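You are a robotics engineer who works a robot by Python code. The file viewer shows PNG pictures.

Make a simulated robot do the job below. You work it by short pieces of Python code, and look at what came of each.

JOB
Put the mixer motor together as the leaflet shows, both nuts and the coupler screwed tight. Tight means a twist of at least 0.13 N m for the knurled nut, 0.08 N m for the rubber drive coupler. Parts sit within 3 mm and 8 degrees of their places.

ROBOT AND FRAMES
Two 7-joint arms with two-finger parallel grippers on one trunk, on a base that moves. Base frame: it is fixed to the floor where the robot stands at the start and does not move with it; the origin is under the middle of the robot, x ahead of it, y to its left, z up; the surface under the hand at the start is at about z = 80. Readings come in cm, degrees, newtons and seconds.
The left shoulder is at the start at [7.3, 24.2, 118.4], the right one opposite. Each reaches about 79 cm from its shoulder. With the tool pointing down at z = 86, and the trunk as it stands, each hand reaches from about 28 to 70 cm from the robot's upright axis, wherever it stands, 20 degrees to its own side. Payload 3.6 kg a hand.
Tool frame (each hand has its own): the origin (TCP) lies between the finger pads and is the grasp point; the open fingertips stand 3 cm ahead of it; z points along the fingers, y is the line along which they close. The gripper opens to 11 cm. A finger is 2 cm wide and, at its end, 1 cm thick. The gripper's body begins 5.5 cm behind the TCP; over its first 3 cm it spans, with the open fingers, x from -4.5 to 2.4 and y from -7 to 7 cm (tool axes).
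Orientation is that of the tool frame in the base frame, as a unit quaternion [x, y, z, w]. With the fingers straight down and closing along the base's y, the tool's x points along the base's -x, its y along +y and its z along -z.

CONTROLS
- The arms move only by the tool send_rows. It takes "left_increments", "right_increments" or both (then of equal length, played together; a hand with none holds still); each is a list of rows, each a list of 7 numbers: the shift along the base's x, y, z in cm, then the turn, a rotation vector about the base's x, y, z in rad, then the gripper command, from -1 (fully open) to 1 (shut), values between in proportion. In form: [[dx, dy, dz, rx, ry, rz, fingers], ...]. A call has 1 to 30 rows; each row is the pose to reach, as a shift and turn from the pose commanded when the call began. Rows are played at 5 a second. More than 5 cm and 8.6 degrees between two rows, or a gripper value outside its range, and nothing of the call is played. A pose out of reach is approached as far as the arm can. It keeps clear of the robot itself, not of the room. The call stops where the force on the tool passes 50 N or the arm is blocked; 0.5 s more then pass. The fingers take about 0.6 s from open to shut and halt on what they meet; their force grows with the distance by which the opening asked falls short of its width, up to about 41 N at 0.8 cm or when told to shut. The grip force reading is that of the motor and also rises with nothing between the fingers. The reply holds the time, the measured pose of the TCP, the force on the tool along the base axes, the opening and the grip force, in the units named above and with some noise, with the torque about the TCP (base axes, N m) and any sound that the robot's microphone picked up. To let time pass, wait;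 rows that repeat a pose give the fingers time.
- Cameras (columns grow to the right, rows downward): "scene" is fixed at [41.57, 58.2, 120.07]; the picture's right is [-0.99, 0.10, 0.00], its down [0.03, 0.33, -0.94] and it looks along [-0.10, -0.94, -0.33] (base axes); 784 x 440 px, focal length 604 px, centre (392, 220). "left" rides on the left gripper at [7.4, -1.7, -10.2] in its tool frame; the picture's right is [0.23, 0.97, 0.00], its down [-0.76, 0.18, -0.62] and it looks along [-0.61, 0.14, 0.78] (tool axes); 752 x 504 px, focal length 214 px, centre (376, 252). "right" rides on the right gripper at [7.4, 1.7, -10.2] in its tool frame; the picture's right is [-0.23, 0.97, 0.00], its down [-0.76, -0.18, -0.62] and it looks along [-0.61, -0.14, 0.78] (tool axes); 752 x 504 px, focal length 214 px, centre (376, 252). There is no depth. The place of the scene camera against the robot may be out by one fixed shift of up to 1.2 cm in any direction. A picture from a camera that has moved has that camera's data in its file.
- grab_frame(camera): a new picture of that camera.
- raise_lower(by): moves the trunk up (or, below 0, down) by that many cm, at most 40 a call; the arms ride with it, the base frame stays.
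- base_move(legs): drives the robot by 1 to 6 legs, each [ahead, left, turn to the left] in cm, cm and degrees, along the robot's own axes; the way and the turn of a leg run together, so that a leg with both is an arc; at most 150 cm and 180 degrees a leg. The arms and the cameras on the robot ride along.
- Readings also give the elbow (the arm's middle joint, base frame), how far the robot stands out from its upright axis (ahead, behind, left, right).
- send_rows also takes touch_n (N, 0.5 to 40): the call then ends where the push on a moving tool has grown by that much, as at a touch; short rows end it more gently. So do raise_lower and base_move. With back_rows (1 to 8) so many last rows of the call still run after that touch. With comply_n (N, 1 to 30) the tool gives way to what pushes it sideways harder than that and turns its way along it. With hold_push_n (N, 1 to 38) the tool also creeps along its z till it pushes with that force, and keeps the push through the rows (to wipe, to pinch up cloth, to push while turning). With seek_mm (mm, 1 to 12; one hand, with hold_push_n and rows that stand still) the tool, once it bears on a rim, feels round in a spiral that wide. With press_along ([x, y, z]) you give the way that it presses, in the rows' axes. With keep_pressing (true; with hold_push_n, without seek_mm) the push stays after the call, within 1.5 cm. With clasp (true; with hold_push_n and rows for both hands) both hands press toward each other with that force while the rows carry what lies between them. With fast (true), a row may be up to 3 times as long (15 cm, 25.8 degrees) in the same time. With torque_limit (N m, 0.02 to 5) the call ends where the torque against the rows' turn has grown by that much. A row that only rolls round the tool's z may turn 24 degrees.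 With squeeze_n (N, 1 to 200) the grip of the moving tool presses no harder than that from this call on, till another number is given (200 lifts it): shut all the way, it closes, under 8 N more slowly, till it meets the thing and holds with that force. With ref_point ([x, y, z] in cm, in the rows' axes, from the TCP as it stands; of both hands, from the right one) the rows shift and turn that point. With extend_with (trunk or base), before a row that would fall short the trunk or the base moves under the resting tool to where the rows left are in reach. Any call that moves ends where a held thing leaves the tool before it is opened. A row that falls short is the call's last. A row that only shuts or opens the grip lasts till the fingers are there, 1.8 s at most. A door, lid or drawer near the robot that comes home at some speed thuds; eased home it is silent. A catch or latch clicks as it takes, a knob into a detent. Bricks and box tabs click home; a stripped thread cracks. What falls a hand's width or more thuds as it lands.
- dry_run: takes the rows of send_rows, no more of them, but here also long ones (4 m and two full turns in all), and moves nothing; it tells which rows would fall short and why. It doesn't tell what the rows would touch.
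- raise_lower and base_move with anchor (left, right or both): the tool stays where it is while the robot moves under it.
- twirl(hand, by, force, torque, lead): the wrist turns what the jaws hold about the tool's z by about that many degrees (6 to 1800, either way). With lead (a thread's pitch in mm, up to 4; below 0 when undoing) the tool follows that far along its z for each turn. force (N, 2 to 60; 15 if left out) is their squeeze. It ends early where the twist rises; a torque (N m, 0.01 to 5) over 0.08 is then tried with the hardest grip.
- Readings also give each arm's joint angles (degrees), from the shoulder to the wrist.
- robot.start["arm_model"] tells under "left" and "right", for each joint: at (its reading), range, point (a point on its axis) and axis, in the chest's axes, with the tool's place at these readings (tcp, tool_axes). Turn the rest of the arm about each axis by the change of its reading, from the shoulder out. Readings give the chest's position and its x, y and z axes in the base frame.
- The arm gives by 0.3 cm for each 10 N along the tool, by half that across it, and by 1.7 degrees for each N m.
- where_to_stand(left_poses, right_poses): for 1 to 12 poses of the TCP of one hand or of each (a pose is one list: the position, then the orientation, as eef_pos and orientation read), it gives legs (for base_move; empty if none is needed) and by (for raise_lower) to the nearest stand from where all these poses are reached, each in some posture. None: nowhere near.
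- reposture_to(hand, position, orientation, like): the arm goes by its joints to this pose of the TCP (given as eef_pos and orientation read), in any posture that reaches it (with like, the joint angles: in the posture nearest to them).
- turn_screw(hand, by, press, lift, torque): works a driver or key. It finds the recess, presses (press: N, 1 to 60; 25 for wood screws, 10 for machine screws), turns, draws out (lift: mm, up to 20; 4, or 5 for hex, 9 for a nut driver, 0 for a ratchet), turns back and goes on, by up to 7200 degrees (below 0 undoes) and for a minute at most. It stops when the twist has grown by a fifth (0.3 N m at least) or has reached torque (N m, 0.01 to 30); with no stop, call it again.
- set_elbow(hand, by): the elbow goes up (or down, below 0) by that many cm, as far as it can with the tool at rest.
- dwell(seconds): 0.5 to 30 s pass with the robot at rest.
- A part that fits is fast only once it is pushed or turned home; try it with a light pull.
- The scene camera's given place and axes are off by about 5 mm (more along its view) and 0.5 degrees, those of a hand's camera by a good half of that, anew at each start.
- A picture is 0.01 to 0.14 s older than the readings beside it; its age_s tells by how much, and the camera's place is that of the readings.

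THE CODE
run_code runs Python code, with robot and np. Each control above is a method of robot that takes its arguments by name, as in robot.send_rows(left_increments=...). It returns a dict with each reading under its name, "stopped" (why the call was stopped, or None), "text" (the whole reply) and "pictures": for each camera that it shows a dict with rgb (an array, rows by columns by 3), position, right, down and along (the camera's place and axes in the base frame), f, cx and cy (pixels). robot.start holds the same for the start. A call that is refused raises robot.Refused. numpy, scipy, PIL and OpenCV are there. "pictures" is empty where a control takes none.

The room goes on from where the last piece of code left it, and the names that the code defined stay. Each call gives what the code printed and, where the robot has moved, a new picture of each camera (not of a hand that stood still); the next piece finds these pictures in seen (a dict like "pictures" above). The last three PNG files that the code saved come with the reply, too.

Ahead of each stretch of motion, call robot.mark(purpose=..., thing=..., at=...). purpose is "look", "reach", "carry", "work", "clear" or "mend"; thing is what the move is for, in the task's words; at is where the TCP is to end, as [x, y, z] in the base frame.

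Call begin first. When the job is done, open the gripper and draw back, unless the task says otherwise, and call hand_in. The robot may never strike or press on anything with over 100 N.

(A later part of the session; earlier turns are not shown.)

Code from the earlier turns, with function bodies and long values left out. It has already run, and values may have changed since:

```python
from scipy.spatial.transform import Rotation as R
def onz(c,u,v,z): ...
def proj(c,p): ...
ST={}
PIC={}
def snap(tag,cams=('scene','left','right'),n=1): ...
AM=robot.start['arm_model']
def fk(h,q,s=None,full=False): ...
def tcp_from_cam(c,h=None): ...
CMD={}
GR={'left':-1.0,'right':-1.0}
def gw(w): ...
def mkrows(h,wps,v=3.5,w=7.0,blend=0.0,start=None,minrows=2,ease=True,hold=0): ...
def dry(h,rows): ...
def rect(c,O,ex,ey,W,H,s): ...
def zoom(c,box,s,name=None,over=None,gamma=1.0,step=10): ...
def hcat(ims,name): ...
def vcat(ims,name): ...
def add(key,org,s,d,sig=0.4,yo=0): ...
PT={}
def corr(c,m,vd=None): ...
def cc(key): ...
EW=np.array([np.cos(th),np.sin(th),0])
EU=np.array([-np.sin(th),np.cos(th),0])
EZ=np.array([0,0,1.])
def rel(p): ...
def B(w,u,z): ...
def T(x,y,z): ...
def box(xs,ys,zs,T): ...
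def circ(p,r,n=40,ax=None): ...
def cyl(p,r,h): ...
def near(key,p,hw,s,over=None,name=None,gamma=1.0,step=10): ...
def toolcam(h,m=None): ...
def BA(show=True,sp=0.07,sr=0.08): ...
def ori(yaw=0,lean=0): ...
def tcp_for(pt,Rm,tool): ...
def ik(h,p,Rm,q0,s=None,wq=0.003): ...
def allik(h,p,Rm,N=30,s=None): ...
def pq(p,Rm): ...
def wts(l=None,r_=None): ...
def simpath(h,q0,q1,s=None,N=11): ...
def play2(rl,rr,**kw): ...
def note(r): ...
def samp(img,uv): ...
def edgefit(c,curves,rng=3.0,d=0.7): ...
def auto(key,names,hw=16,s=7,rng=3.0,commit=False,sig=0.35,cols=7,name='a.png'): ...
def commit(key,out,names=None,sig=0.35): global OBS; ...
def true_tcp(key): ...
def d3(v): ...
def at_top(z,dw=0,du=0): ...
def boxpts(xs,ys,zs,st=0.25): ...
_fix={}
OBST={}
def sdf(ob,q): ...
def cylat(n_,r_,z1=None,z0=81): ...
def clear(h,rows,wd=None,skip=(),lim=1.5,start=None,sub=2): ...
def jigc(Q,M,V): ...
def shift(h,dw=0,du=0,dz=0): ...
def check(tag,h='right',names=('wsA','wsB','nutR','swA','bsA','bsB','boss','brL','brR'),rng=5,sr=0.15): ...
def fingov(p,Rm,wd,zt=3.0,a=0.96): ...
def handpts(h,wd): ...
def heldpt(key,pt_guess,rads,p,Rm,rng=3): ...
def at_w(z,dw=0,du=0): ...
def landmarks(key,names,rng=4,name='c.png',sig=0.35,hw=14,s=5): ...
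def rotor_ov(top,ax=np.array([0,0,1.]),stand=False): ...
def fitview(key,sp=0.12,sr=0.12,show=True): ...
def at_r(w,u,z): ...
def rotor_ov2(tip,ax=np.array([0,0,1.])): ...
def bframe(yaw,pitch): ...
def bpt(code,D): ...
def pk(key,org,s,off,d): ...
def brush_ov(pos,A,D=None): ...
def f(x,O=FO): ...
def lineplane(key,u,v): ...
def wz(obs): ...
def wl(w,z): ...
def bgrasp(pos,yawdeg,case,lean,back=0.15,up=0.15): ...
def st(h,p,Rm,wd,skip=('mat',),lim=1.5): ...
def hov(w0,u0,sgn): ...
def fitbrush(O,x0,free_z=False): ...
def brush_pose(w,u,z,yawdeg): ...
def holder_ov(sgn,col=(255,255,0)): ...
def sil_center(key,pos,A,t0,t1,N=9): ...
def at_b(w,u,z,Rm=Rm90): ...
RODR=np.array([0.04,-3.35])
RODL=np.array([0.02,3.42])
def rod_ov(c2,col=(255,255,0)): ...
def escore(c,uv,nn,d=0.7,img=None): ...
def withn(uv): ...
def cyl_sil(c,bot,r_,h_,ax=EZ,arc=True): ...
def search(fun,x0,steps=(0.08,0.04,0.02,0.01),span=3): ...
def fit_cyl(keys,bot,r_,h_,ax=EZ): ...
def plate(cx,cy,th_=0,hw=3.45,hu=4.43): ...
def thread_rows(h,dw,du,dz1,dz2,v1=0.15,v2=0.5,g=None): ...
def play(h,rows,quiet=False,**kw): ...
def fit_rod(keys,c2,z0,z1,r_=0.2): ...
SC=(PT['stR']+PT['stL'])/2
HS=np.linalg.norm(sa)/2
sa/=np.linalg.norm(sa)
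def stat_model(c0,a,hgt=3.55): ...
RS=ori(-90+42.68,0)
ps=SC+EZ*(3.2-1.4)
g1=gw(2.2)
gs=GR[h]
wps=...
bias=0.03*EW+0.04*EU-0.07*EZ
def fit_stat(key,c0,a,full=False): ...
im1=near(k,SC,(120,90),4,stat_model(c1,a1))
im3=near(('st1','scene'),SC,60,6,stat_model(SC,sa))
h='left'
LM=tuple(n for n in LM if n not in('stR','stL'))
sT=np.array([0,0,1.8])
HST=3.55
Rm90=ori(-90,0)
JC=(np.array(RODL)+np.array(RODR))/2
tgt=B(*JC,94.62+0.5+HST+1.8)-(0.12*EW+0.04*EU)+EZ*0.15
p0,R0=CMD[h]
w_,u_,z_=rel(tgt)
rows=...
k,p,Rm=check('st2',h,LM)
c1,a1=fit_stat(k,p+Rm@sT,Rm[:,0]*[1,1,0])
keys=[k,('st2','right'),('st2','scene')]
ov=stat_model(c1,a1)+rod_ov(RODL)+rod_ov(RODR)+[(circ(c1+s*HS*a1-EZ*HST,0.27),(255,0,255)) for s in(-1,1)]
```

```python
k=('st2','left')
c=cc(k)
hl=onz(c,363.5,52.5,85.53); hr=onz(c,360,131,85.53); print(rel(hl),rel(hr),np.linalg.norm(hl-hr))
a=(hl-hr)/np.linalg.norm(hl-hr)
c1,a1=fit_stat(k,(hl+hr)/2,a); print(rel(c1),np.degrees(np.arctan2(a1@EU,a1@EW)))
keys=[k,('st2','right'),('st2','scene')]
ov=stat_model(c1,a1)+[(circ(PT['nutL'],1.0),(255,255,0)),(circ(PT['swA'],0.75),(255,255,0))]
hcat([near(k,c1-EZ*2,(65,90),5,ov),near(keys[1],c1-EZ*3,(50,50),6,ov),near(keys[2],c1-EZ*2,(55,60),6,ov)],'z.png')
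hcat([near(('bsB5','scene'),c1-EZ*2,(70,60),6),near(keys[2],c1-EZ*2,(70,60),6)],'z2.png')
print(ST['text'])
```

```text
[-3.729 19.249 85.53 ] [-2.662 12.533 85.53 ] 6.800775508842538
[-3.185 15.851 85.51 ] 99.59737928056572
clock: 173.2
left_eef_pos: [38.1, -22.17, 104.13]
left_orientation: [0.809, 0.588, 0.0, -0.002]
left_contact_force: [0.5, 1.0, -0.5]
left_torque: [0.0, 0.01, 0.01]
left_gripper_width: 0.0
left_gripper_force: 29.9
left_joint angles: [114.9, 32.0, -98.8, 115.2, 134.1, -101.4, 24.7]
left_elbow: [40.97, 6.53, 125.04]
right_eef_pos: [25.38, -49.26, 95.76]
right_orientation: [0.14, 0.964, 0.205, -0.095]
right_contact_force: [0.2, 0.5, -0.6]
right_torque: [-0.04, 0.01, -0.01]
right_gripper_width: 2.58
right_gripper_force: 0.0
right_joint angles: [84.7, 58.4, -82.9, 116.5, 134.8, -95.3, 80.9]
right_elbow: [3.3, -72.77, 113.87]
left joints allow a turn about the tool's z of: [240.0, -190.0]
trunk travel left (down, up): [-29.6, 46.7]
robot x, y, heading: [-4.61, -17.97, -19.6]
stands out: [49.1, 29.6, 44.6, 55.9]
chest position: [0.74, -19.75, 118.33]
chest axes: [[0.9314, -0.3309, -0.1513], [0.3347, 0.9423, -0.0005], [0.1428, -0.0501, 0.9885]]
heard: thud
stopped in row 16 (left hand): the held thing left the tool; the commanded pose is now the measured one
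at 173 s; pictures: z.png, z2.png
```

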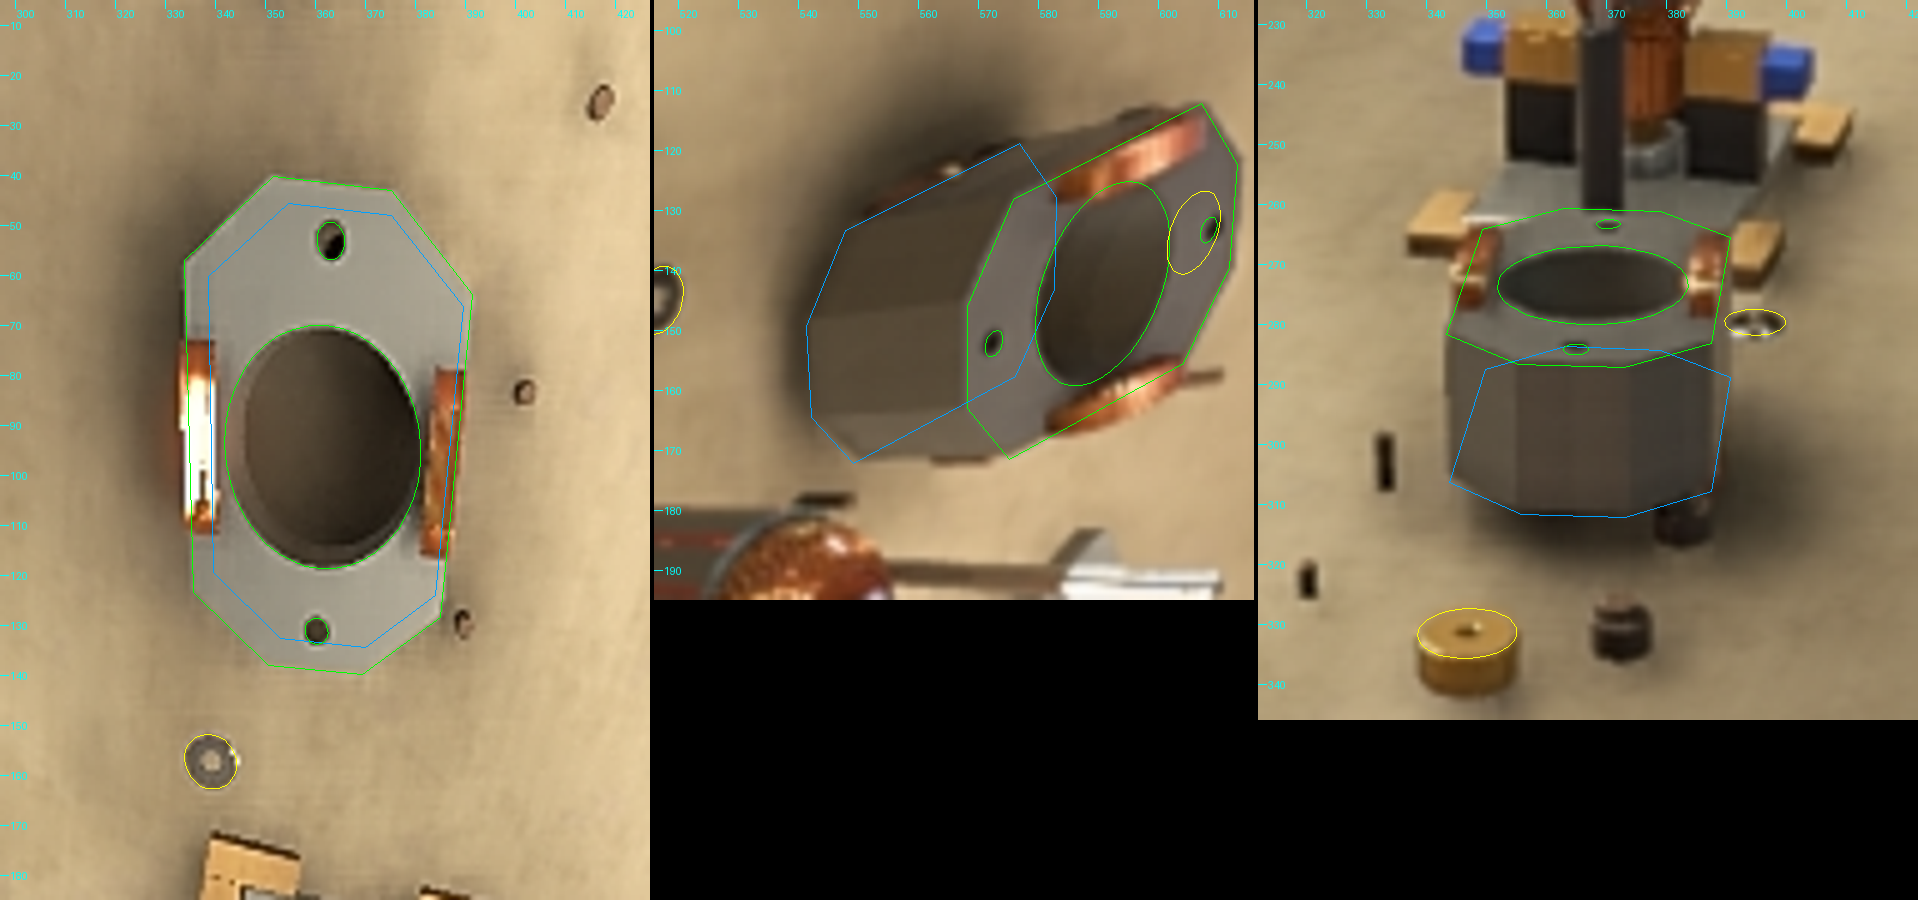

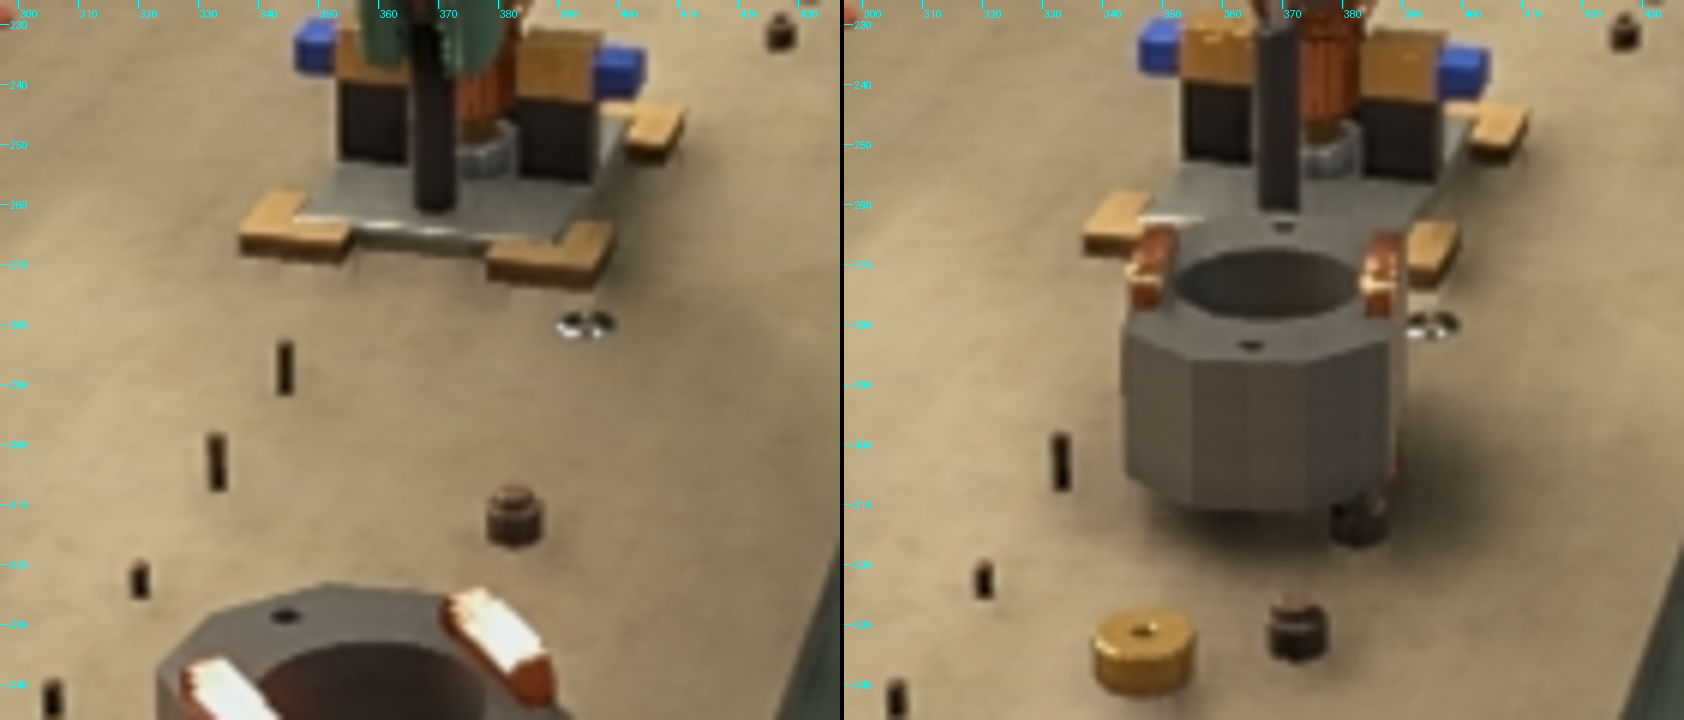

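```python
SV=np.array([(2.85,2.87),(4.2,1.13),(4.2,-1.13),(2.85,-2.87),(-2.85,-2.87),(-4.2,-1.13),(-4.2,1.13),(-2.85,2.87),(2.85,2.87)])
def frame_of(a):
    a=a/np.linalg.norm(a); return np.array([a,np.cross(EZ,a),EZ]).T
def seg(p,q,n=12,m=0.12): return p+(q-p)*np.linspace(m,1-m,n)[:,None]
def stat_curves(c0,F,campos,top=True,bottom=True):
    P=lambda x,y,z: c0+F@np.array([x,y,z]); out=[]; cl=F.T@(campos-c0)
    if top and cl[2]>1:
        out+=[circ(c0,2.11,50,F),circ(P(HS,0,0),0.27,24,F),circ(P(-HS,0,0),0.27,24,F)]
    for i in range(8):
        a,b=SV[i],SV[i+1]; mid=(a+b)/2; nrm=np.array([(b-a)[1],-(b-a)[0]]); nrm*=np.sign(nrm@mid)
        flat=abs(mid[0])<0.1; vis=nrm@(cl[:2]-mid)>0
        if top and not flat: out.append(seg(P(*a,0),P(*b,0)))
        if bottom and vis and not flat: out.append(seg(P(*a,-HST),P(*b,-HST)))
    return out
def fit_stat6(keys,c0,F,wts=None,pri=0.02,verts=True):
    from scipy.optimize import minimize
    cs=[cc(k) for k in keys]; ims=[c['rgb'].astype(np.float32) for c in cs]; wts=wts or [1]*len(keys)
    def pose(x): return c0+x[0]*EW+x[1]*EU+x[2]*EZ, R.from_rotvec((x[3]*EW+x[4]*EU+x[5]*EZ)*0.25).as_matrix()@F
    def f(x,d=0.7):
        c1,F1=pose(x); s=0
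        for c,im,w_ in zip(cs,ims,wts):
            q=[withn(proj(c,cv)) for cv in stat_curves(c1,F1,c['position'])]
            uv=np.vstack([a for a,b in q]); nn=np.vstack([b for a,b in q]); ok=(uv[:,0]>2)&(uv[:,0]<im.shape[1]-3)&(uv[:,1]>2)&(uv[:,1]<im.shape[0]-3)
            s+=w_*escore(c,uv[ok],nn[ok],d,img=im).sum()/len(uv)
        return -s+pri*(x@x)
    x=np.zeros(6)
    for d in(1.5,0.8):
        x=minimize(f,x,args=(d,),method='Nelder-Mead',options=dict(initial_simplex=np.vstack([x,x+np.eye(6)*0.08]),xatol=0.003,fatol=1e-4,maxfev=900)).x
    c1,F1=pose(x); print('stator',rel(c1).round(3),'axis %.2f'%np.degrees(np.arctan2(F1[:,0]@EU,F1[:,0]@EW)),'up',np.degrees(d3(F1[:,2])[:2]).round(2)); return c1,F1
def stat_ov(c0,F):
    top=c0+np.c_[SV,0*SV[:,0]]@F.T
    return [top,(top-F[:,2]*HST,(0,160,255)),circ(c0,2.11,50,F)]+[circ(c0+s*HS*F[:,0],0.27,24,F) for s in(-1,1)]+[(circ(c0+s*HS*F[:,0]-F[:,2]*HST,0.27,24,F),(255,0,255)) for s in(-1,1)]
SC2,SF2=fit_stat6(keys,c1,frame_of(a1))
ov=stat_ov(SC2,SF2)
hcat([near(k,c1-EZ*2,(65,90),5,ov),near(keys[1],c1-EZ*3,(50,50),6,ov),near(keys[2],c1-EZ*2,(55,60),6,ov)],'z.png')
cs=cc(('bsB5','scene'))
kn=onz(cs,382.3,315,81.0); print('knob',rel(kn),[round(z,2) for z in np.arange(81.5,82.5,0.1) if abs(proj(cs,kn+EZ*(z-81))[1]-307.5)<0.5])
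pa=onz(cs,344.2,291.3,81.0); pb=onz(cs,332.7,307.3,81.0); print(rel(pa),rel(pb),[round(z,2) for z in np.arange(81.5,83.5,0.1) if abs(proj(cs,pb+EZ*(z-81))[1]-298.3)<0.5])
print({h_:list(_fix[h_].keys()) for h_ in _fix}); print({n:(v.min(0).round(1),v.max(0).round(1)) for n,v in _fix['left'].items()})
```

```text
stator [-3.184 15.85  85.53 ] axis 99.64 up [ 0.16 -1.28]
knob [-5.851 18.485 81.   ] [np.float64(82.1)]
[ 1.145 12.976 81.   ] [ 1.147 17.998 81.   ] [np.float64(82.3), np.float64(82.4)]
{'right': ['body', 'conn', 'cam', 'brk', 'flange'], 'left': ['body', 'conn', 'cam', 'brk', 'flange']}
{'body': (array([ -2.4,  -7.3, -10.5]), array([ 2.4,  7.3, -5.5])), 'conn': (array([-4.5, -2.5, -9.5]), array([-2.4,  2.5, -5.5])), 'cam': (array([  6. ,  -4. , -13.5]), array([ 9.6,  0.6, -9.6])), 'brk': (array([  3. ,  -3.2, -13.3]), array([  6.5,  -0.2, -11.3])), 'flange': (array([ -3.7,  -3.7, -15. ]), array([  3.7,   3.7, -10.5]))}
at 173 s; pictures: z.png
```

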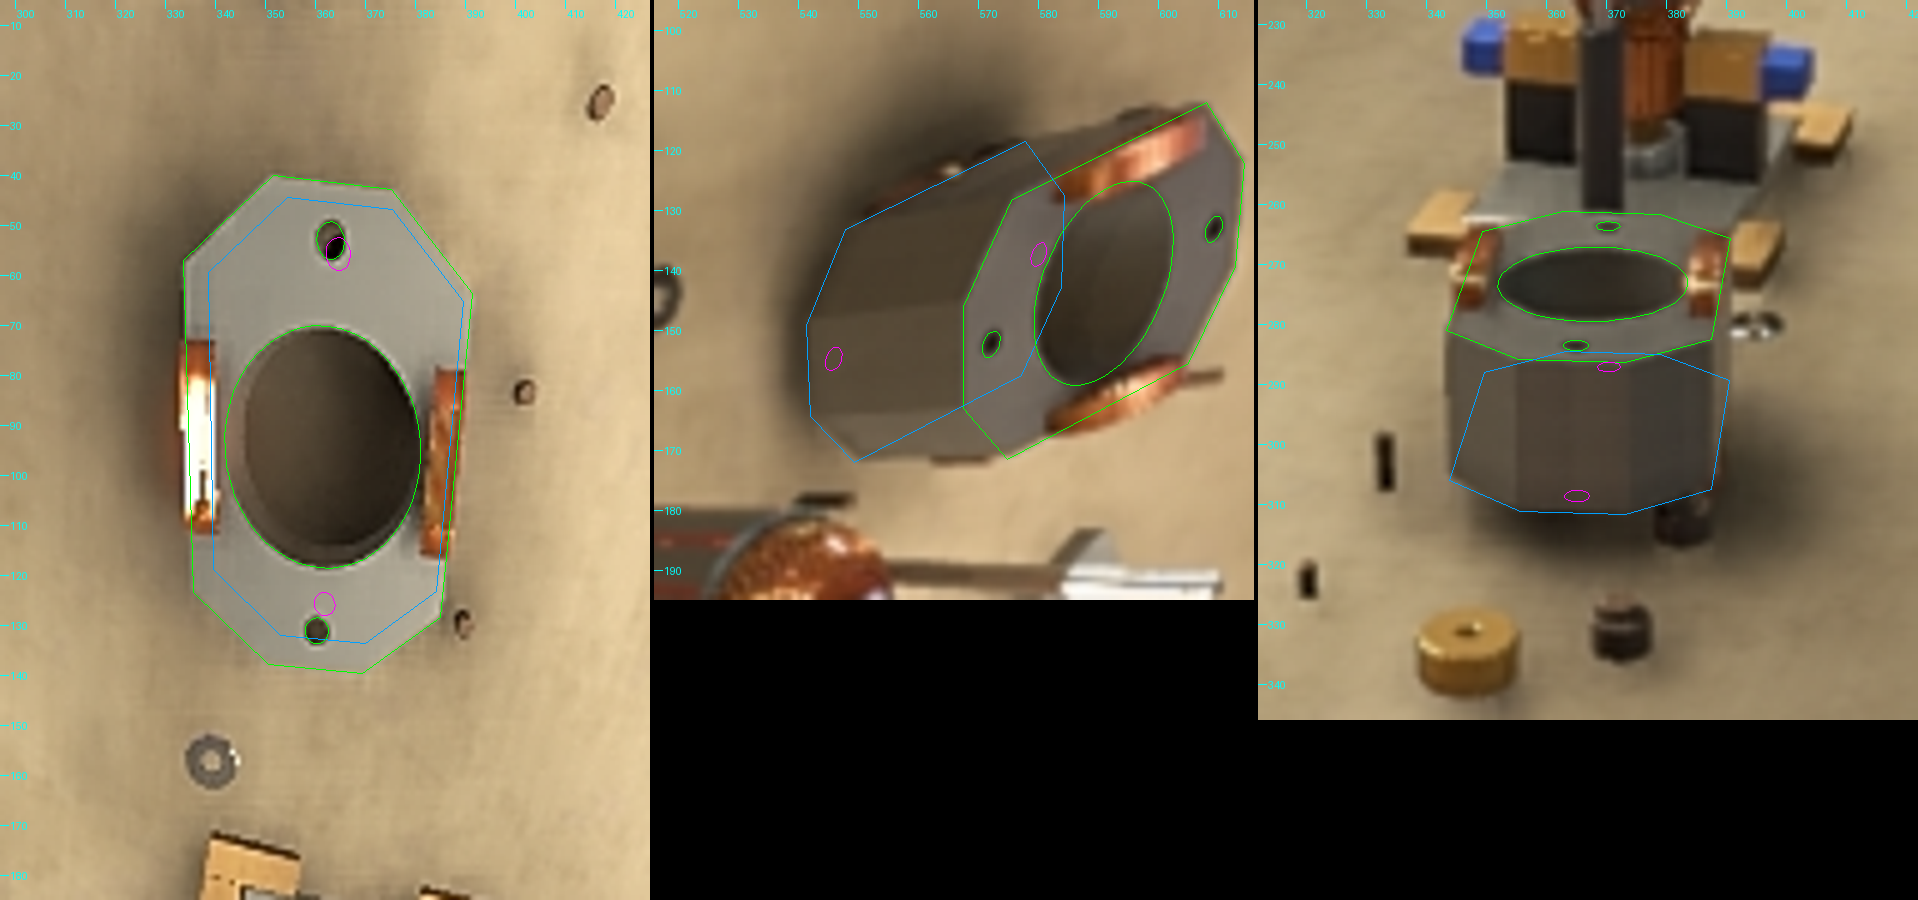

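```python
h='left'
OBST['knob']=('cyl',-5.85,18.5,0.6,81,82.1); OBST['pegA']=('cyl',1.145,12.98,0.18,81,82.45); OBST['pegB']=('cyl',1.12,18.0,0.18,81,82.45)
LEAN=26
Rpl=ori(-90,LEAN)                 # placing orientation
F_pl=frame_of(EU)
RH=F_pl.T@Rpl                     # hand in the stator's frame
sT=np.array([1.45*np.sin(np.radians(LEAN)),0,1.6-1.45*np.cos(np.radians(LEAN))])
Rpk=SF2@RH; ppk=tcp_for(SC2,Rpk,sT); print(rel(ppk))
p0,R0=CMD[h]
rows=mkrows(h,[(ppk+EZ*9+EU*0.5,Rpk,gw(7.2)),(ppk+EZ*4.4,Rpk,gw(7.2))],v=2.5,blend=0.7,hold=3)
print(len(rows),clear(h,rows,lim=4)); print(dry(h,rows))
rows2=mkrows(h,[(ppk+EZ*9+EU*0.5,Rpk,gw(7.2)),(ppk+EZ*4.4,Rpk,gw(7.2)),(ppk,Rpk,gw(7.0))],v=2.5,blend=0.7)
print(clear(h,rows2,lim=4)); print(dry(h,rows2))
pf=tcp_for(B(*JC,86.97+HST),Rpl,sT); print(rel(pf))
rr=mkrows(h,[(pf,Rpl,1)],start=(pf+EZ*12,Rpl),v=2)
print(clear(h,rr,wd=5.75,start=(pf+EZ*12,Rpl)))
rows3=mkrows(h,[(pf+EZ*12,Rpl,1),(pf,Rpl,1)],v=2.5); print(dry(h,rows3))
from scipy.spatial import cKDTree
def handcloud(h,p,Rm,wd):
    d=handpts(h,wd); return np.vstack([p+v@Rm.T for v in d.values()])
tr=cKDTree(handcloud('right',*CMD['right'],2.6))
for dz in(0,4,8,12):
    q=handcloud('left',pf+EZ*dz,Rpl,5.75); wr=pf+EZ*dz-Rpl[:,2]*19
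    print(dz,tr.query(q)[0].min().round(1),tr.query(wr)[0].round(1),np.linalg.norm(wr-(CMD['right'][0]-CMD['right'][1][:,2]*19)).round(1))
for pp,RR in((ppk,Rpk),(pf+EZ*12,Rpl),(pf,Rpl)):
    q,e=ik(h,pp,RR,ST['left_joint angles']); print(q.round(0),round(e,3))
print(AM[h]['range'])
```

```text
[-3.067 15.158 85.503]
12 [(3.92, ('rodL', 'conn'), 9.0)]
every row is in reach
[(0.4, ('pegB', 'tip'), 11.0), (1.15, ('mat', 'tip'), 11.0), (1.65, ('knob', 'tip'), 11.0), (2.68, ('pegA', 'tip'), 11.0), (2.74, ('pegA', 'fing'), 11.0), (2.86, ('rodL', 'flange'), 11.0), (2.9, ('pegB', 'fing'), 11.0), (3.35, ('mat', 'fing'), 11.0), (3.55, ('rodL', 'conn'), 11.0), (3.94, ('knob', 'fing'), 11.0)]
every row is in reach
[ 0.03  -0.666 90.508]
[(0.51, ('rodR', 'body'), 8.0), (0.55, ('shaft', 'body'), 7.0), (0.84, ('core', 'fing'), 8.0), (0.84, ('core', 'tip'), 8.0), (1.48, ('holdF', 'tip'), 8.0), (1.48, ('holdN', 'tip'), 8.0)]
every row is in reach
Traceback (most recent call last):
  File "code100", line 24, in <module>
    print(dz,tr.query(q)[0].min().round(1),tr.query(wr)[0].round(1),np.linalg.norm(wr-(CMD['right'][0]-CMD['right'][1][:,2]*19)).round(1))
                                           ^^^^^^^^^^^^^^^^^^^^^
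AttributeError: 'float' object has no attribute 'round'
at 173 s; pictures: scene
```

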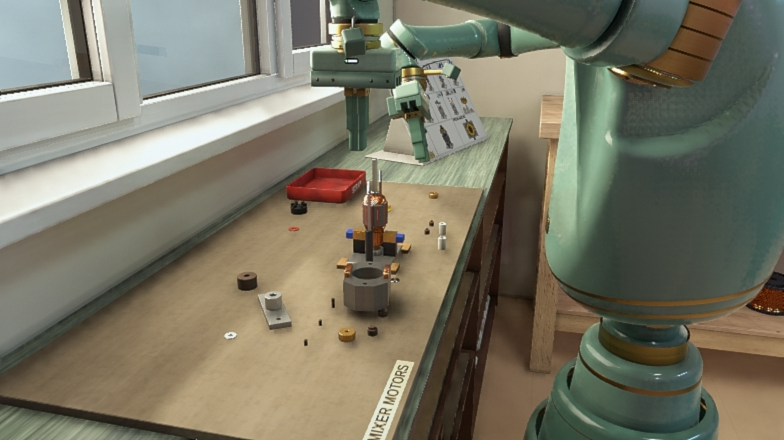

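```python
for dz in(0,4,8,12):
    q=handcloud('left',pf+EZ*dz,Rpl,5.75); wr=pf+EZ*dz-Rpl[:,2]*19
    print(dz,round(tr.query(q)[0].min(),1),round(tr.query(wr)[0],1),round(np.linalg.norm(wr-(CMD['right'][0]-CMD['right'][1][:,2]*19)),1))
for pp,RR in((ppk,Rpk),(pf+EZ*12,Rpl),(pf,Rpl)):
    q,e=ik(h,pp,RR,ST['left_joint angles']); print(q.round(0),round(e,3),np.round(rel(fk(h,q,full=True)[2][3:]),1).tolist())
print(AM[h]['range'])
```

```text
0 4.5 7.2 18.8
4 5.3 8.7 18.0
8 6.4 10.9 18.2
12 7.9 13.9 19.1
[ 100.   19. -121.  108.  119. -106.   43.] 0.001 [[-4.0, 31.4, 117.0], [-1.3, 23.6, 112.1], [-1.6, 6.6, 102.4], [-2.0, 9.1, 97.5]]
[ 120.   -6. -111.   87.  151. -117.   34.] 0.003 [[-5.4, 18.0, 128.5], [-1.9, 9.3, 126.4], [0.0, -9.0, 119.6], [0.0, -6.6, 114.6]]
[ 103.   -7. -115.   83.  133. -111.   34.] 0.002 [[-3.8, 17.2, 119.3], [-0.6, 8.8, 115.8], [0.0, -9.0, 107.6], [0.0, -6.6, 102.6]]
[[-66.0, 170.0], [-23.0, 147.0], [-147.0, 147.0], [2.0, 144.0], [-164.0, 164.0], [-164.0, 164.0], [-172.0, 172.0]]
at 173 s; pictures: none, as the robot has not moved
```

```python
h='left'
rl=mkrows(h,[(ppk+EZ*9+EU*0.5,Rpk,gw(7.2)),(ppk+EZ*4.4,Rpk,gw(7.2))],v=2.5,blend=0.7,hold=3)
rr=mkrows('right',[(shift('right',0,-3,-1),None,None)],v=0.6)
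print(clear('right',rr,lim=4))
robot.mark(purpose='mend',thing='stator, which slipped: grip it again, deeper',at=ppk.tolist())
r=play2(rl,rr)
k,p,Rm=check('st3',h,LM)
landmarks(('st3','right'),LM,name=None); fitview(('st3','right'))
ov=stat_ov(SC2,SF2)
hcat([near(k,SC2-EZ*2,(100,90),5,ov),near(('st3','scene'),SC2-EZ*2,(55,60),6,ov)],'z.png')
```

```text
[]
t=175.7 left pos [37.37, -16.23, 90.07] F [0.4, 0.3, -0.9] T [-0.01, 0.0, 0.0] w 7.17 gf 0.1 | stopped: None | left joints allow a turn about the tool's z of: [250.0, -150.0] / right joints allow a turn about the tool's z of: [120.0, -290.0]
t=175.7 right pos [24.42, -52.34, 94.68] F [0.3, -0.2, 0.1] T [0.02, 0.01, 0.02] w 2.58 gf 0.1 | stopped: None | left joints allow a turn about the tool's z of: [250.0, -150.0] / right joints allow a turn about the tool's z of: [120.0, -290.0]
('st3', 'left') vd [ 0.032 -0.11   0.103] {'boss': [0.0, 0.0], 'brL': [0.3, -0.1], 'brR': [0.2, -0.0], 'nutL': [-0.3, -0.2], 'swB': [-0.1, 0.6]}
bias [ 0.091 -0.014  0.074] [ 0.102 -0.346  0.167]
('st3', 'right') vd [-0.043 -0.076 -0.079] {'wsA': [-0.2, -0.1], 'wsB': [-0.2, 0.1], 'nutR': [0.1, 0.1], 'swA': [0.2, -0.3], 'boss': [0.6, -0.1], 'brR': [0.2, 0.0], 'swB': [-0.7, 0.9], 'stand': [-0.3, -0.3]}
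at 176 s; pictures: scene, right, left, c.png, z.png
```

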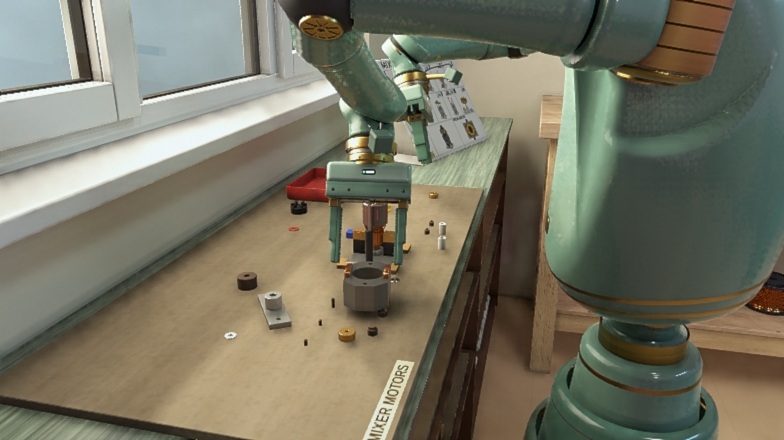

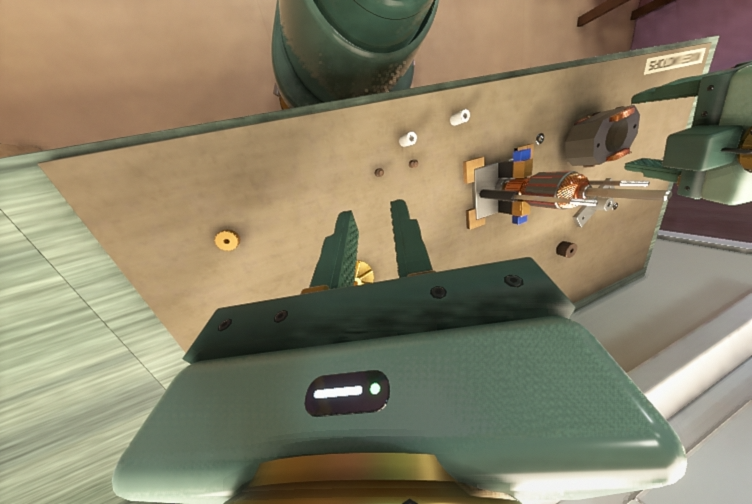

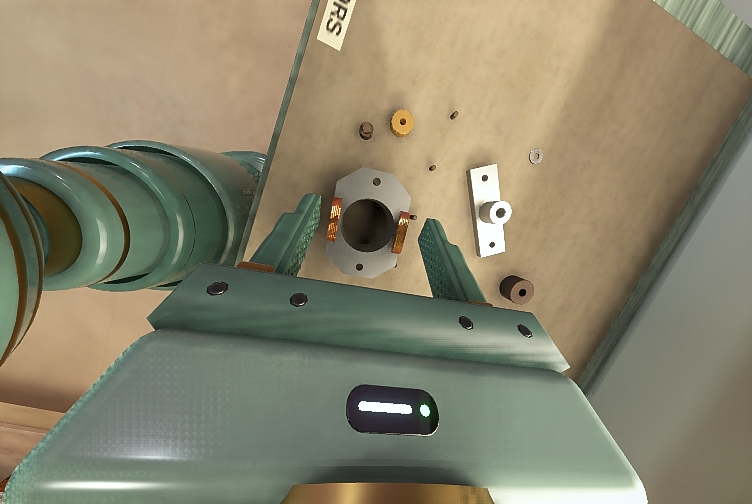

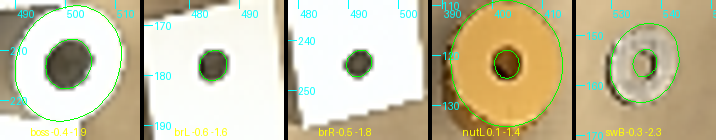

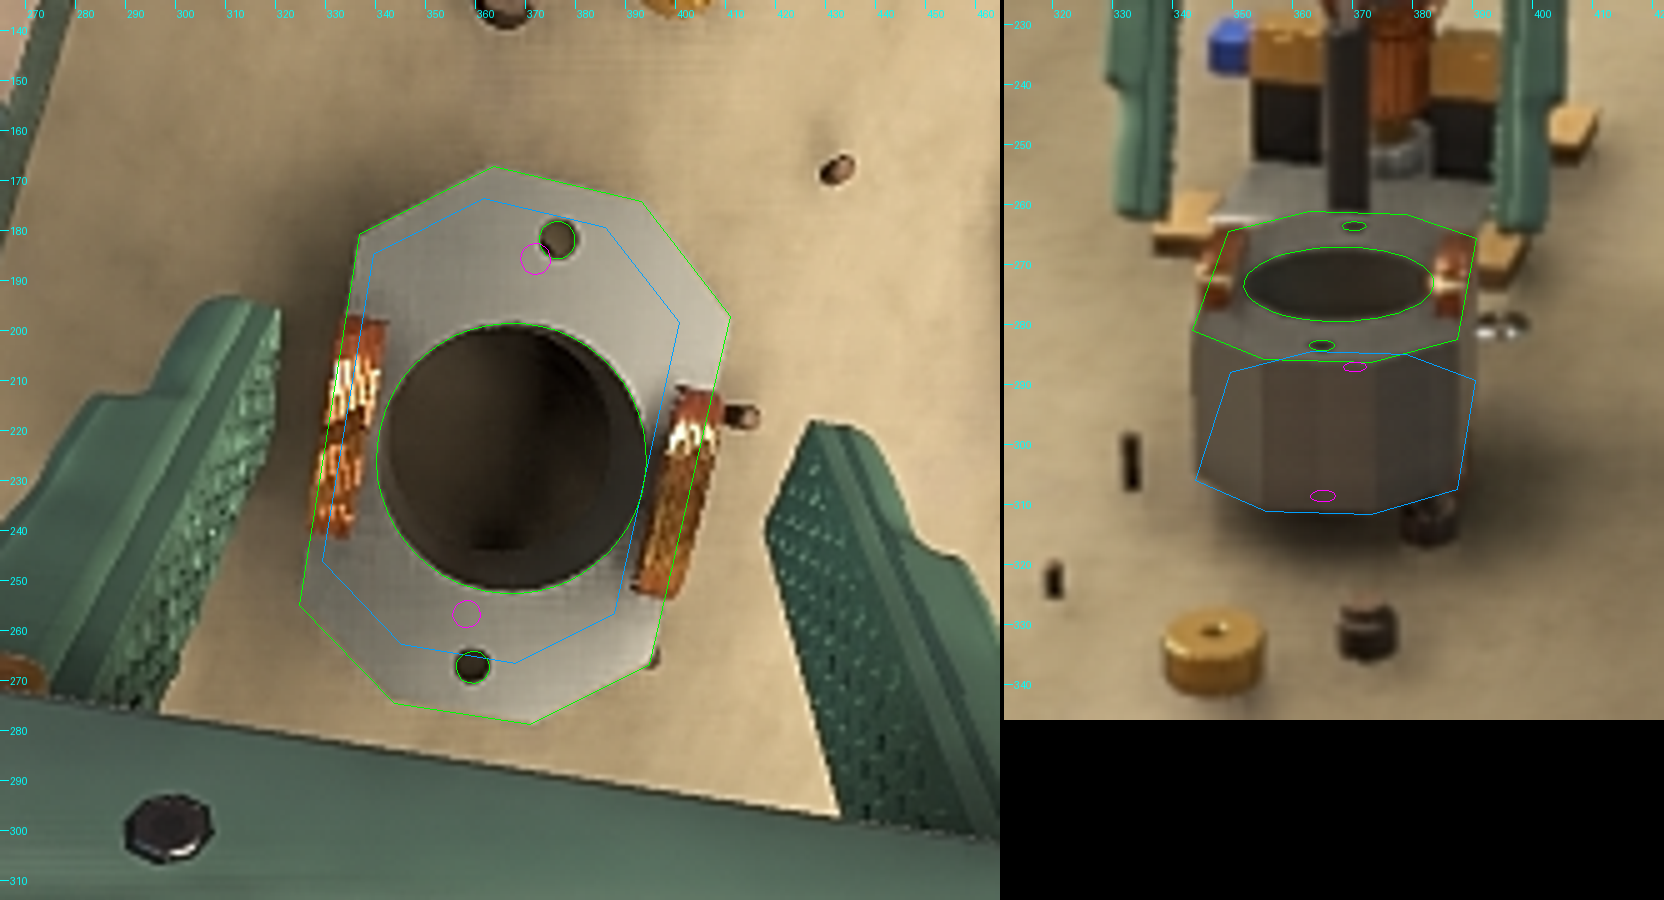

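```python
h='left'
bias=0.09*EW-0.01*EU+0.05*EZ
rows=mkrows(h,[(ppk-bias,Rpk,gw(6.9))],v=0.9,hold=1)
r=play(h,rows,touch_n=6)
if not r['stopped']:
    r=play(h,[[0,0,0,0,0,0,gw(5.9)],[0,0,0,0,0,0,1],[0,0,0,0,0,0,1],[0,0,0,0,0,0,1]],squeeze_n=200)
    snap('st4',n=2)
    r=play(h,mkrows(h,[(shift(h,0,0,1.3),None,1)],v=0.4,hold=3))
    print(r['text'])
    snap('st5',cams=('left',),n=1)
    r=note(robot.dwell(seconds=1.0)); print(r['clock'],r.get('left_mean force'),r['left_contact_force'],r['left_torque'],r['left_gripper_width'],r['left_eef_pos'],r['stopped'])
    snap('st6',n=1)
    ims=[zoom(PIC[t,'left'],(300,150,460,320),3.6) for t in('st4','st5','st6')]
    hcat(ims,'z.png')
```

```text
t=178.5 left pos [37.25, -16.28, 85.6] F [-0.3, 0.3, 0.9] T [0.01, 0.01, -0.02] w 6.90 gf 0.0 | stopped: None | left joints allow a turn about the tool's z of: [240.0, -140.0]
t=180.3 left pos [37.29, -16.3, 85.57] F [-1.4, 1.3, 0.3] T [-0.05, -0.04, -0.02] w 5.79 gf 40.7 | stopped: None | left joints allow a turn about the tool's z of: [240.0, -140.0]
t=182.2 left pos [37.23, -16.18, 86.8] F [-0.5, 0.2, -5.6] T [-0.04, -0.02, 0.01] w 5.79 gf 41.2 | stopped: None | left joints allow a turn about the tool's z of: [240.0, -140.0]
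clock: 182.2
left_eef_pos: [37.23, -16.18, 86.8]
left_orientation: [0.743, 0.626, 0.181, -0.152]
left_contact_force: [-0.5, 0.2, -5.6]
left_mean force: [0.05, -0.08, -5.45]
left_torque: [-0.04, -0.02, 0.01]
left_gripper_width: 5.79
left_gripper_force: 41.2
left_joint angles: [103.0, 18.6, -121.9, 109.4, 121.4, -105.0, 43.0]
left_elbow: [41.87, -0.79, 118.36]
right_eef_pos: [24.44, -52.34, 94.68]
right_orientation: [0.141, 0.964, 0.206, -0.095]
right_contact_force: [0.0, 0.2, -0.6]
right_mean force: [0.21, -0.15, 0.06]
right_torque: [0.02, 0.01, 0.02]
right_gripper_width: 2.58
right_gripper_force: 0.1
right_joint angles: [83.2, 62.6, -82.5, 115.4, 135.5, -96.3, 75.9]
right_elbow: [1.09, -73.58, 113.62]
left joints allow a turn about the tool's z of: [240.0, -140.0]
trunk travel left (down, up): [-29.6, 46.7]
robot x, y, heading: [-4.61, -17.99, -19.6]
stands out: [49.3, 29.6, 38.6, 57.3]
chest position: [0.82, -19.8, 118.14]
chest axes: [[0.9311, -0.3309, -0.1534], [0.3349, 0.9423, 0.0], [0.1445, -0.0514, 0.9882]]
183.2 [0.15, -0.33, -5.1] [-0.3, 0.6, -5.9] [-0.1, 0.03, -0.01] 5.79 [37.22, -16.18, 86.79] None
at 183 s; pictures: scene, left, z.png
```

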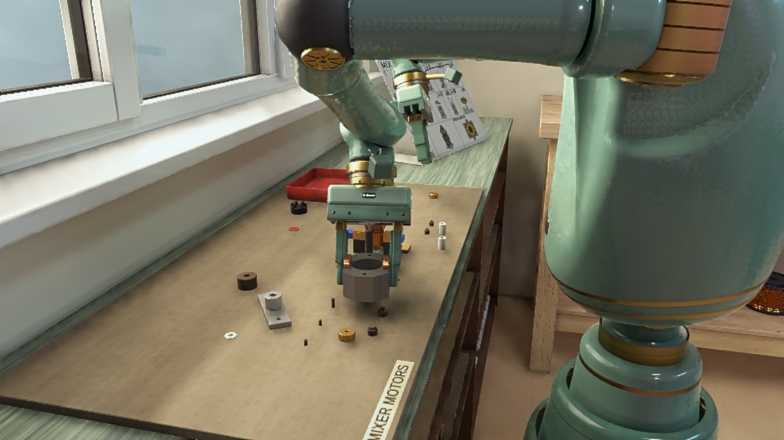

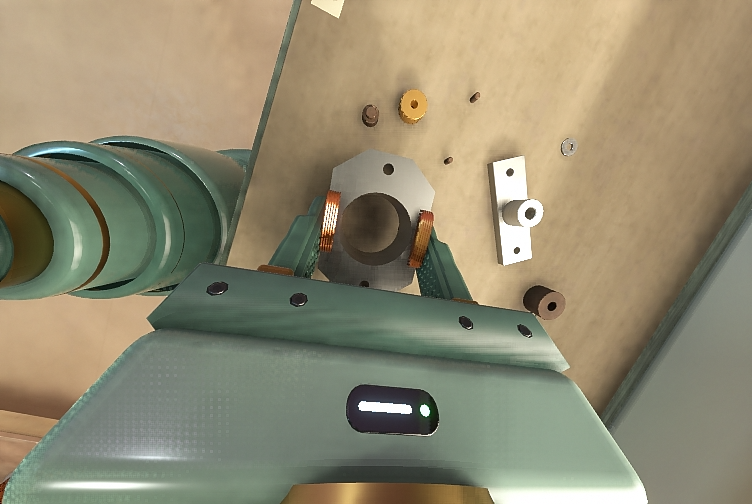

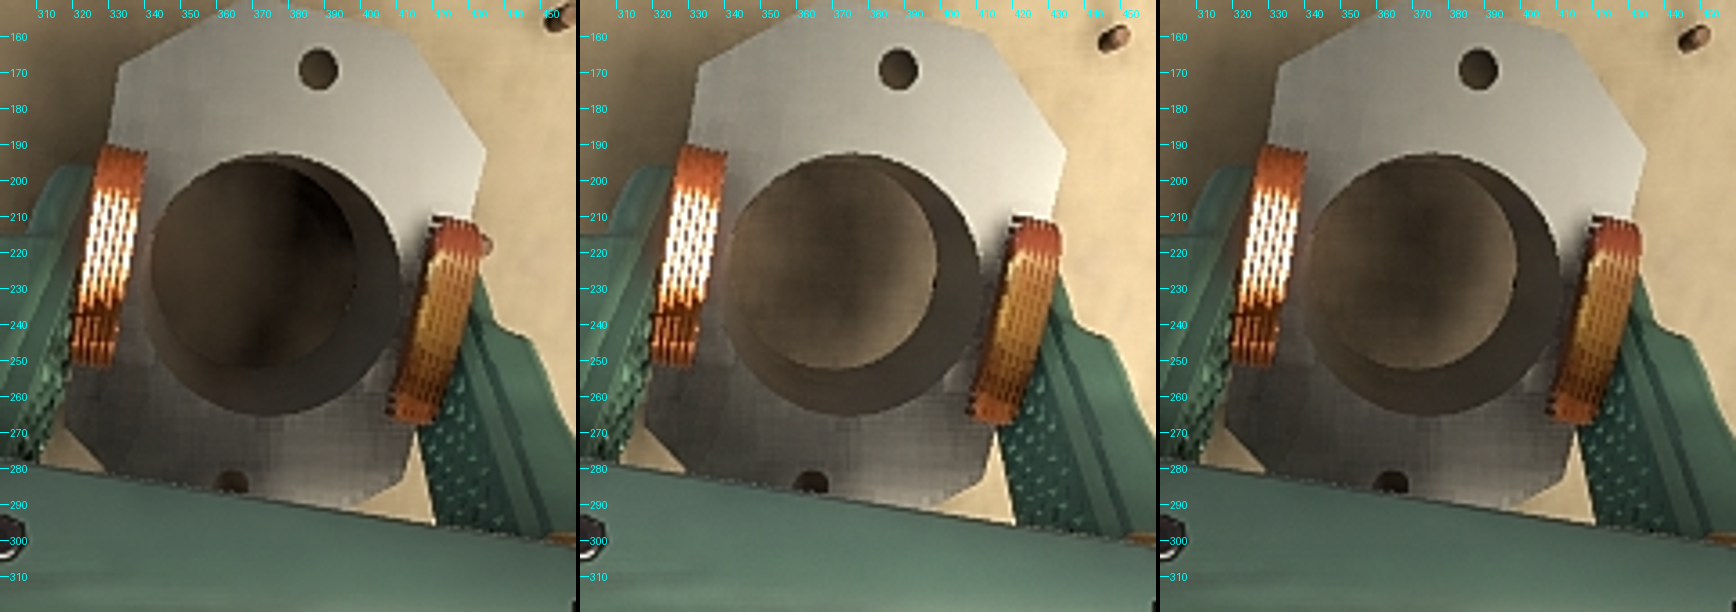

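```python
h='left'
k=('st6','left'); landmarks(k,LM,name=None); p,Rm=fitview(k); landmarks(('st6','right'),LM,name=None); fitview(('st6','right'))
c1,F1=fit_stat6([k,('st6','right'),('st6','scene')],p+Rm@sT,Rm@RH.T)
sT1=Rm.T@(c1-p); RH1=F1.T@Rm; print(sT1,sT,np.degrees(R.from_matrix(RH1@RH.T).as_rotvec()))
print('bias',d3(p-CMD[h][0]),np.degrees(d3(R.from_matrix(Rm@CMD[h][1].T).as_rotvec())))
p0,R0=CMD[h]
pm=tcp_for(B(-0.3,10.5,102.6),Rpl,sT)
rows=mkrows(h,[(p0+EZ*4,R0,1),(pm,Rpl,1)],v=1.6,w=4,blend=1.2,hold=2)
print(len(rows),clear(h,rows,wd=5.8,lim=3)); print(dry(h,rows))
robot.mark(purpose='carry',thing='stator onto the tie rods',at=pf.tolist())
r=play(h,rows)
snap('st7',n=1)
hcat([zoom(PIC[t,'left'],(300,150,460,320),3.6) for t in('st6','st7')],'z.png')
```

```text
('st6', 'left') vd [0.077 0.04  0.019] {'boss': [0.2, -0.2], 'brL': [0.4, -0.0], 'brR': [0.3, 0.1], 'nutL': [-0.7, -0.0], 'swB': [0.1, 1.1], 'stand': [-0.6, -0.4]}
('st6', 'right') vd [-0.056 -0.084 -0.095] {'wsA': [-0.1, -0.1], 'wsB': [0.0, 0.0], 'nutR': [-0.0, -0.0], 'swA': [-0.2, 0.8], 'boss': [0.3, -0.1], 'brR': [0.2, -0.1], 'stand': [-0.2, -0.3]}
stator [-3.153 15.961 86.883] axis 99.59 up [ 0.3  -1.53]
[0.834 0.007 0.333] [0.636 0.    0.297] [0.063 0.128 0.27 ]
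bias [ 0.149 -0.089  0.041] [0.12  0.175 0.216]
15 [(1.64, ('pegB', 'tip'), 0.0), (2.4, ('mat', 'tip'), 0.0), (2.46, ('knob', 'tip'), 0.0)]
every row is in reach
t=186.3 left pos [38.21, -22.25, 102.81] F [-0.4, 0.4, -6.7] T [-0.03, 0.0, -0.06] w 5.79 gf 40.5 | stopped: None | left joints allow a turn about the tool's z of: [240.0, -180.0]
at 186 s; pictures: scene, left, z.png
```

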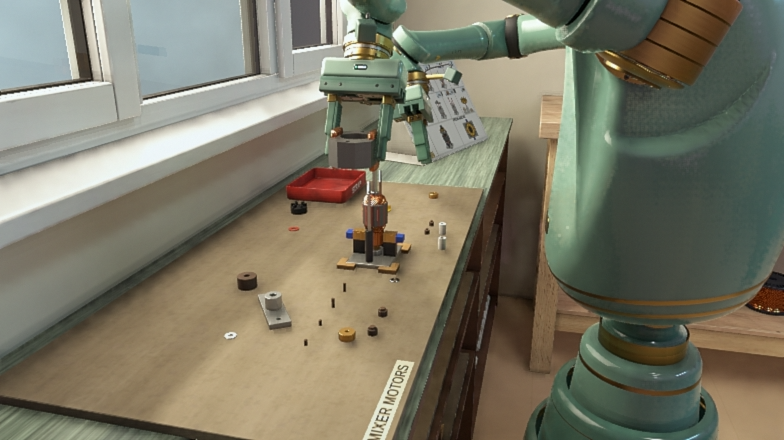

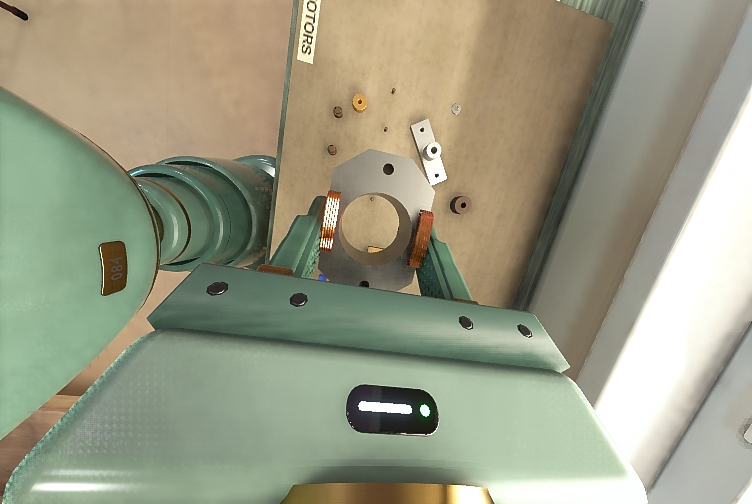

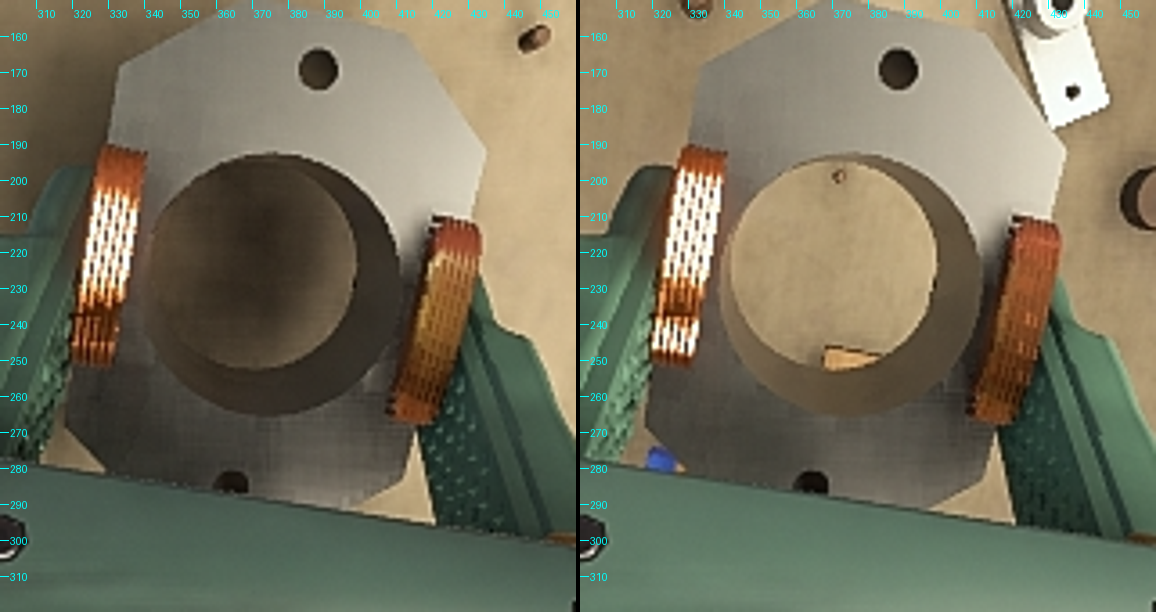

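```python
h='left'
_sc0=stat_curves
def stat_curves(c0,F,campos,top=True,bottom=True):
    out=_sc0(c0,F,campos,top,bottom); cl=F.T@(campos-c0)
    if cl[2]>1 and np.hypot(cl[0],cl[1])<3.0:
        out.append(circ(c0-F[:,2]*HST,2.11,50,F))
        out=[cv for cv in out if ((cv-c0)@F[:,0]).mean()>-3.0]
    return out
k,p,Rm=check('st7',h,LM)
landmarks(('st7','right'),LM,name=None); fitview(('st7','right'))
c1,F1=fit_stat6([k],p+Rm@sT1,Rm@RH1.T); print(Rm.T@(c1-p),np.degrees(R.from_matrix(F1.T@Rm@RH.T).as_rotvec()))
c2,F2=fit_stat6([k,('st7','right'),('st7','scene')],p+Rm@sT1,Rm@RH1.T); print(Rm.T@(c2-p),np.degrees(R.from_matrix(F2.T@Rm@RH.T).as_rotvec()))
ov=stat_ov(c1,F1)+[circ(c1-F1[:,2]*HST,2.11,50,F1)]
hcat([near(k,c1,(80,90),5,ov),near(('st7','right'),c1-EZ*3,(60,60),5,ov),near(('st7','scene'),c1-EZ*2,(40,40),7,ov)],'z.png')
```

```text
('st7', 'left') vd [ 0.013 -0.073  0.005] {'boss': [-0.0, 0.2], 'brL': [0.1, 0.1], 'brR': [0.1, 0.0], 'nutL': [-0.2, 0.1], 'swB': [0.5, -0.2], 'stand': [-0.5, -0.1]}
bias [ 0.097 -0.14   0.228] [ 0.142 -0.264  0.132]
('st7', 'right') vd [-0.058 -0.08  -0.103] {'wsA': [-0.2, -0.0], 'wsB': [-0.0, -0.1], 'nutR': [0.0, -0.0], 'swA': [-0.2, 0.6], 'boss': [0.5, -0.2], 'brR': [0.3, -0.3], 'nutL': [0.1, -0.0], 'swB': [-0.5, 0.8], 'stand': [-0.1, -0.3]}
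stator [ -0.195  10.549 102.887] axis 89.80 up [-0.12 -0.4 ]
[0.831 0.011 0.328] [-0.148  0.257  0.328]
stator [ -0.191  10.553 102.85 ] axis 89.82 up [-0.09 -0.29]
[0.818 0.014 0.364] [-0.171  0.146  0.31 ]
at 186 s; pictures: c.png, z.png
```

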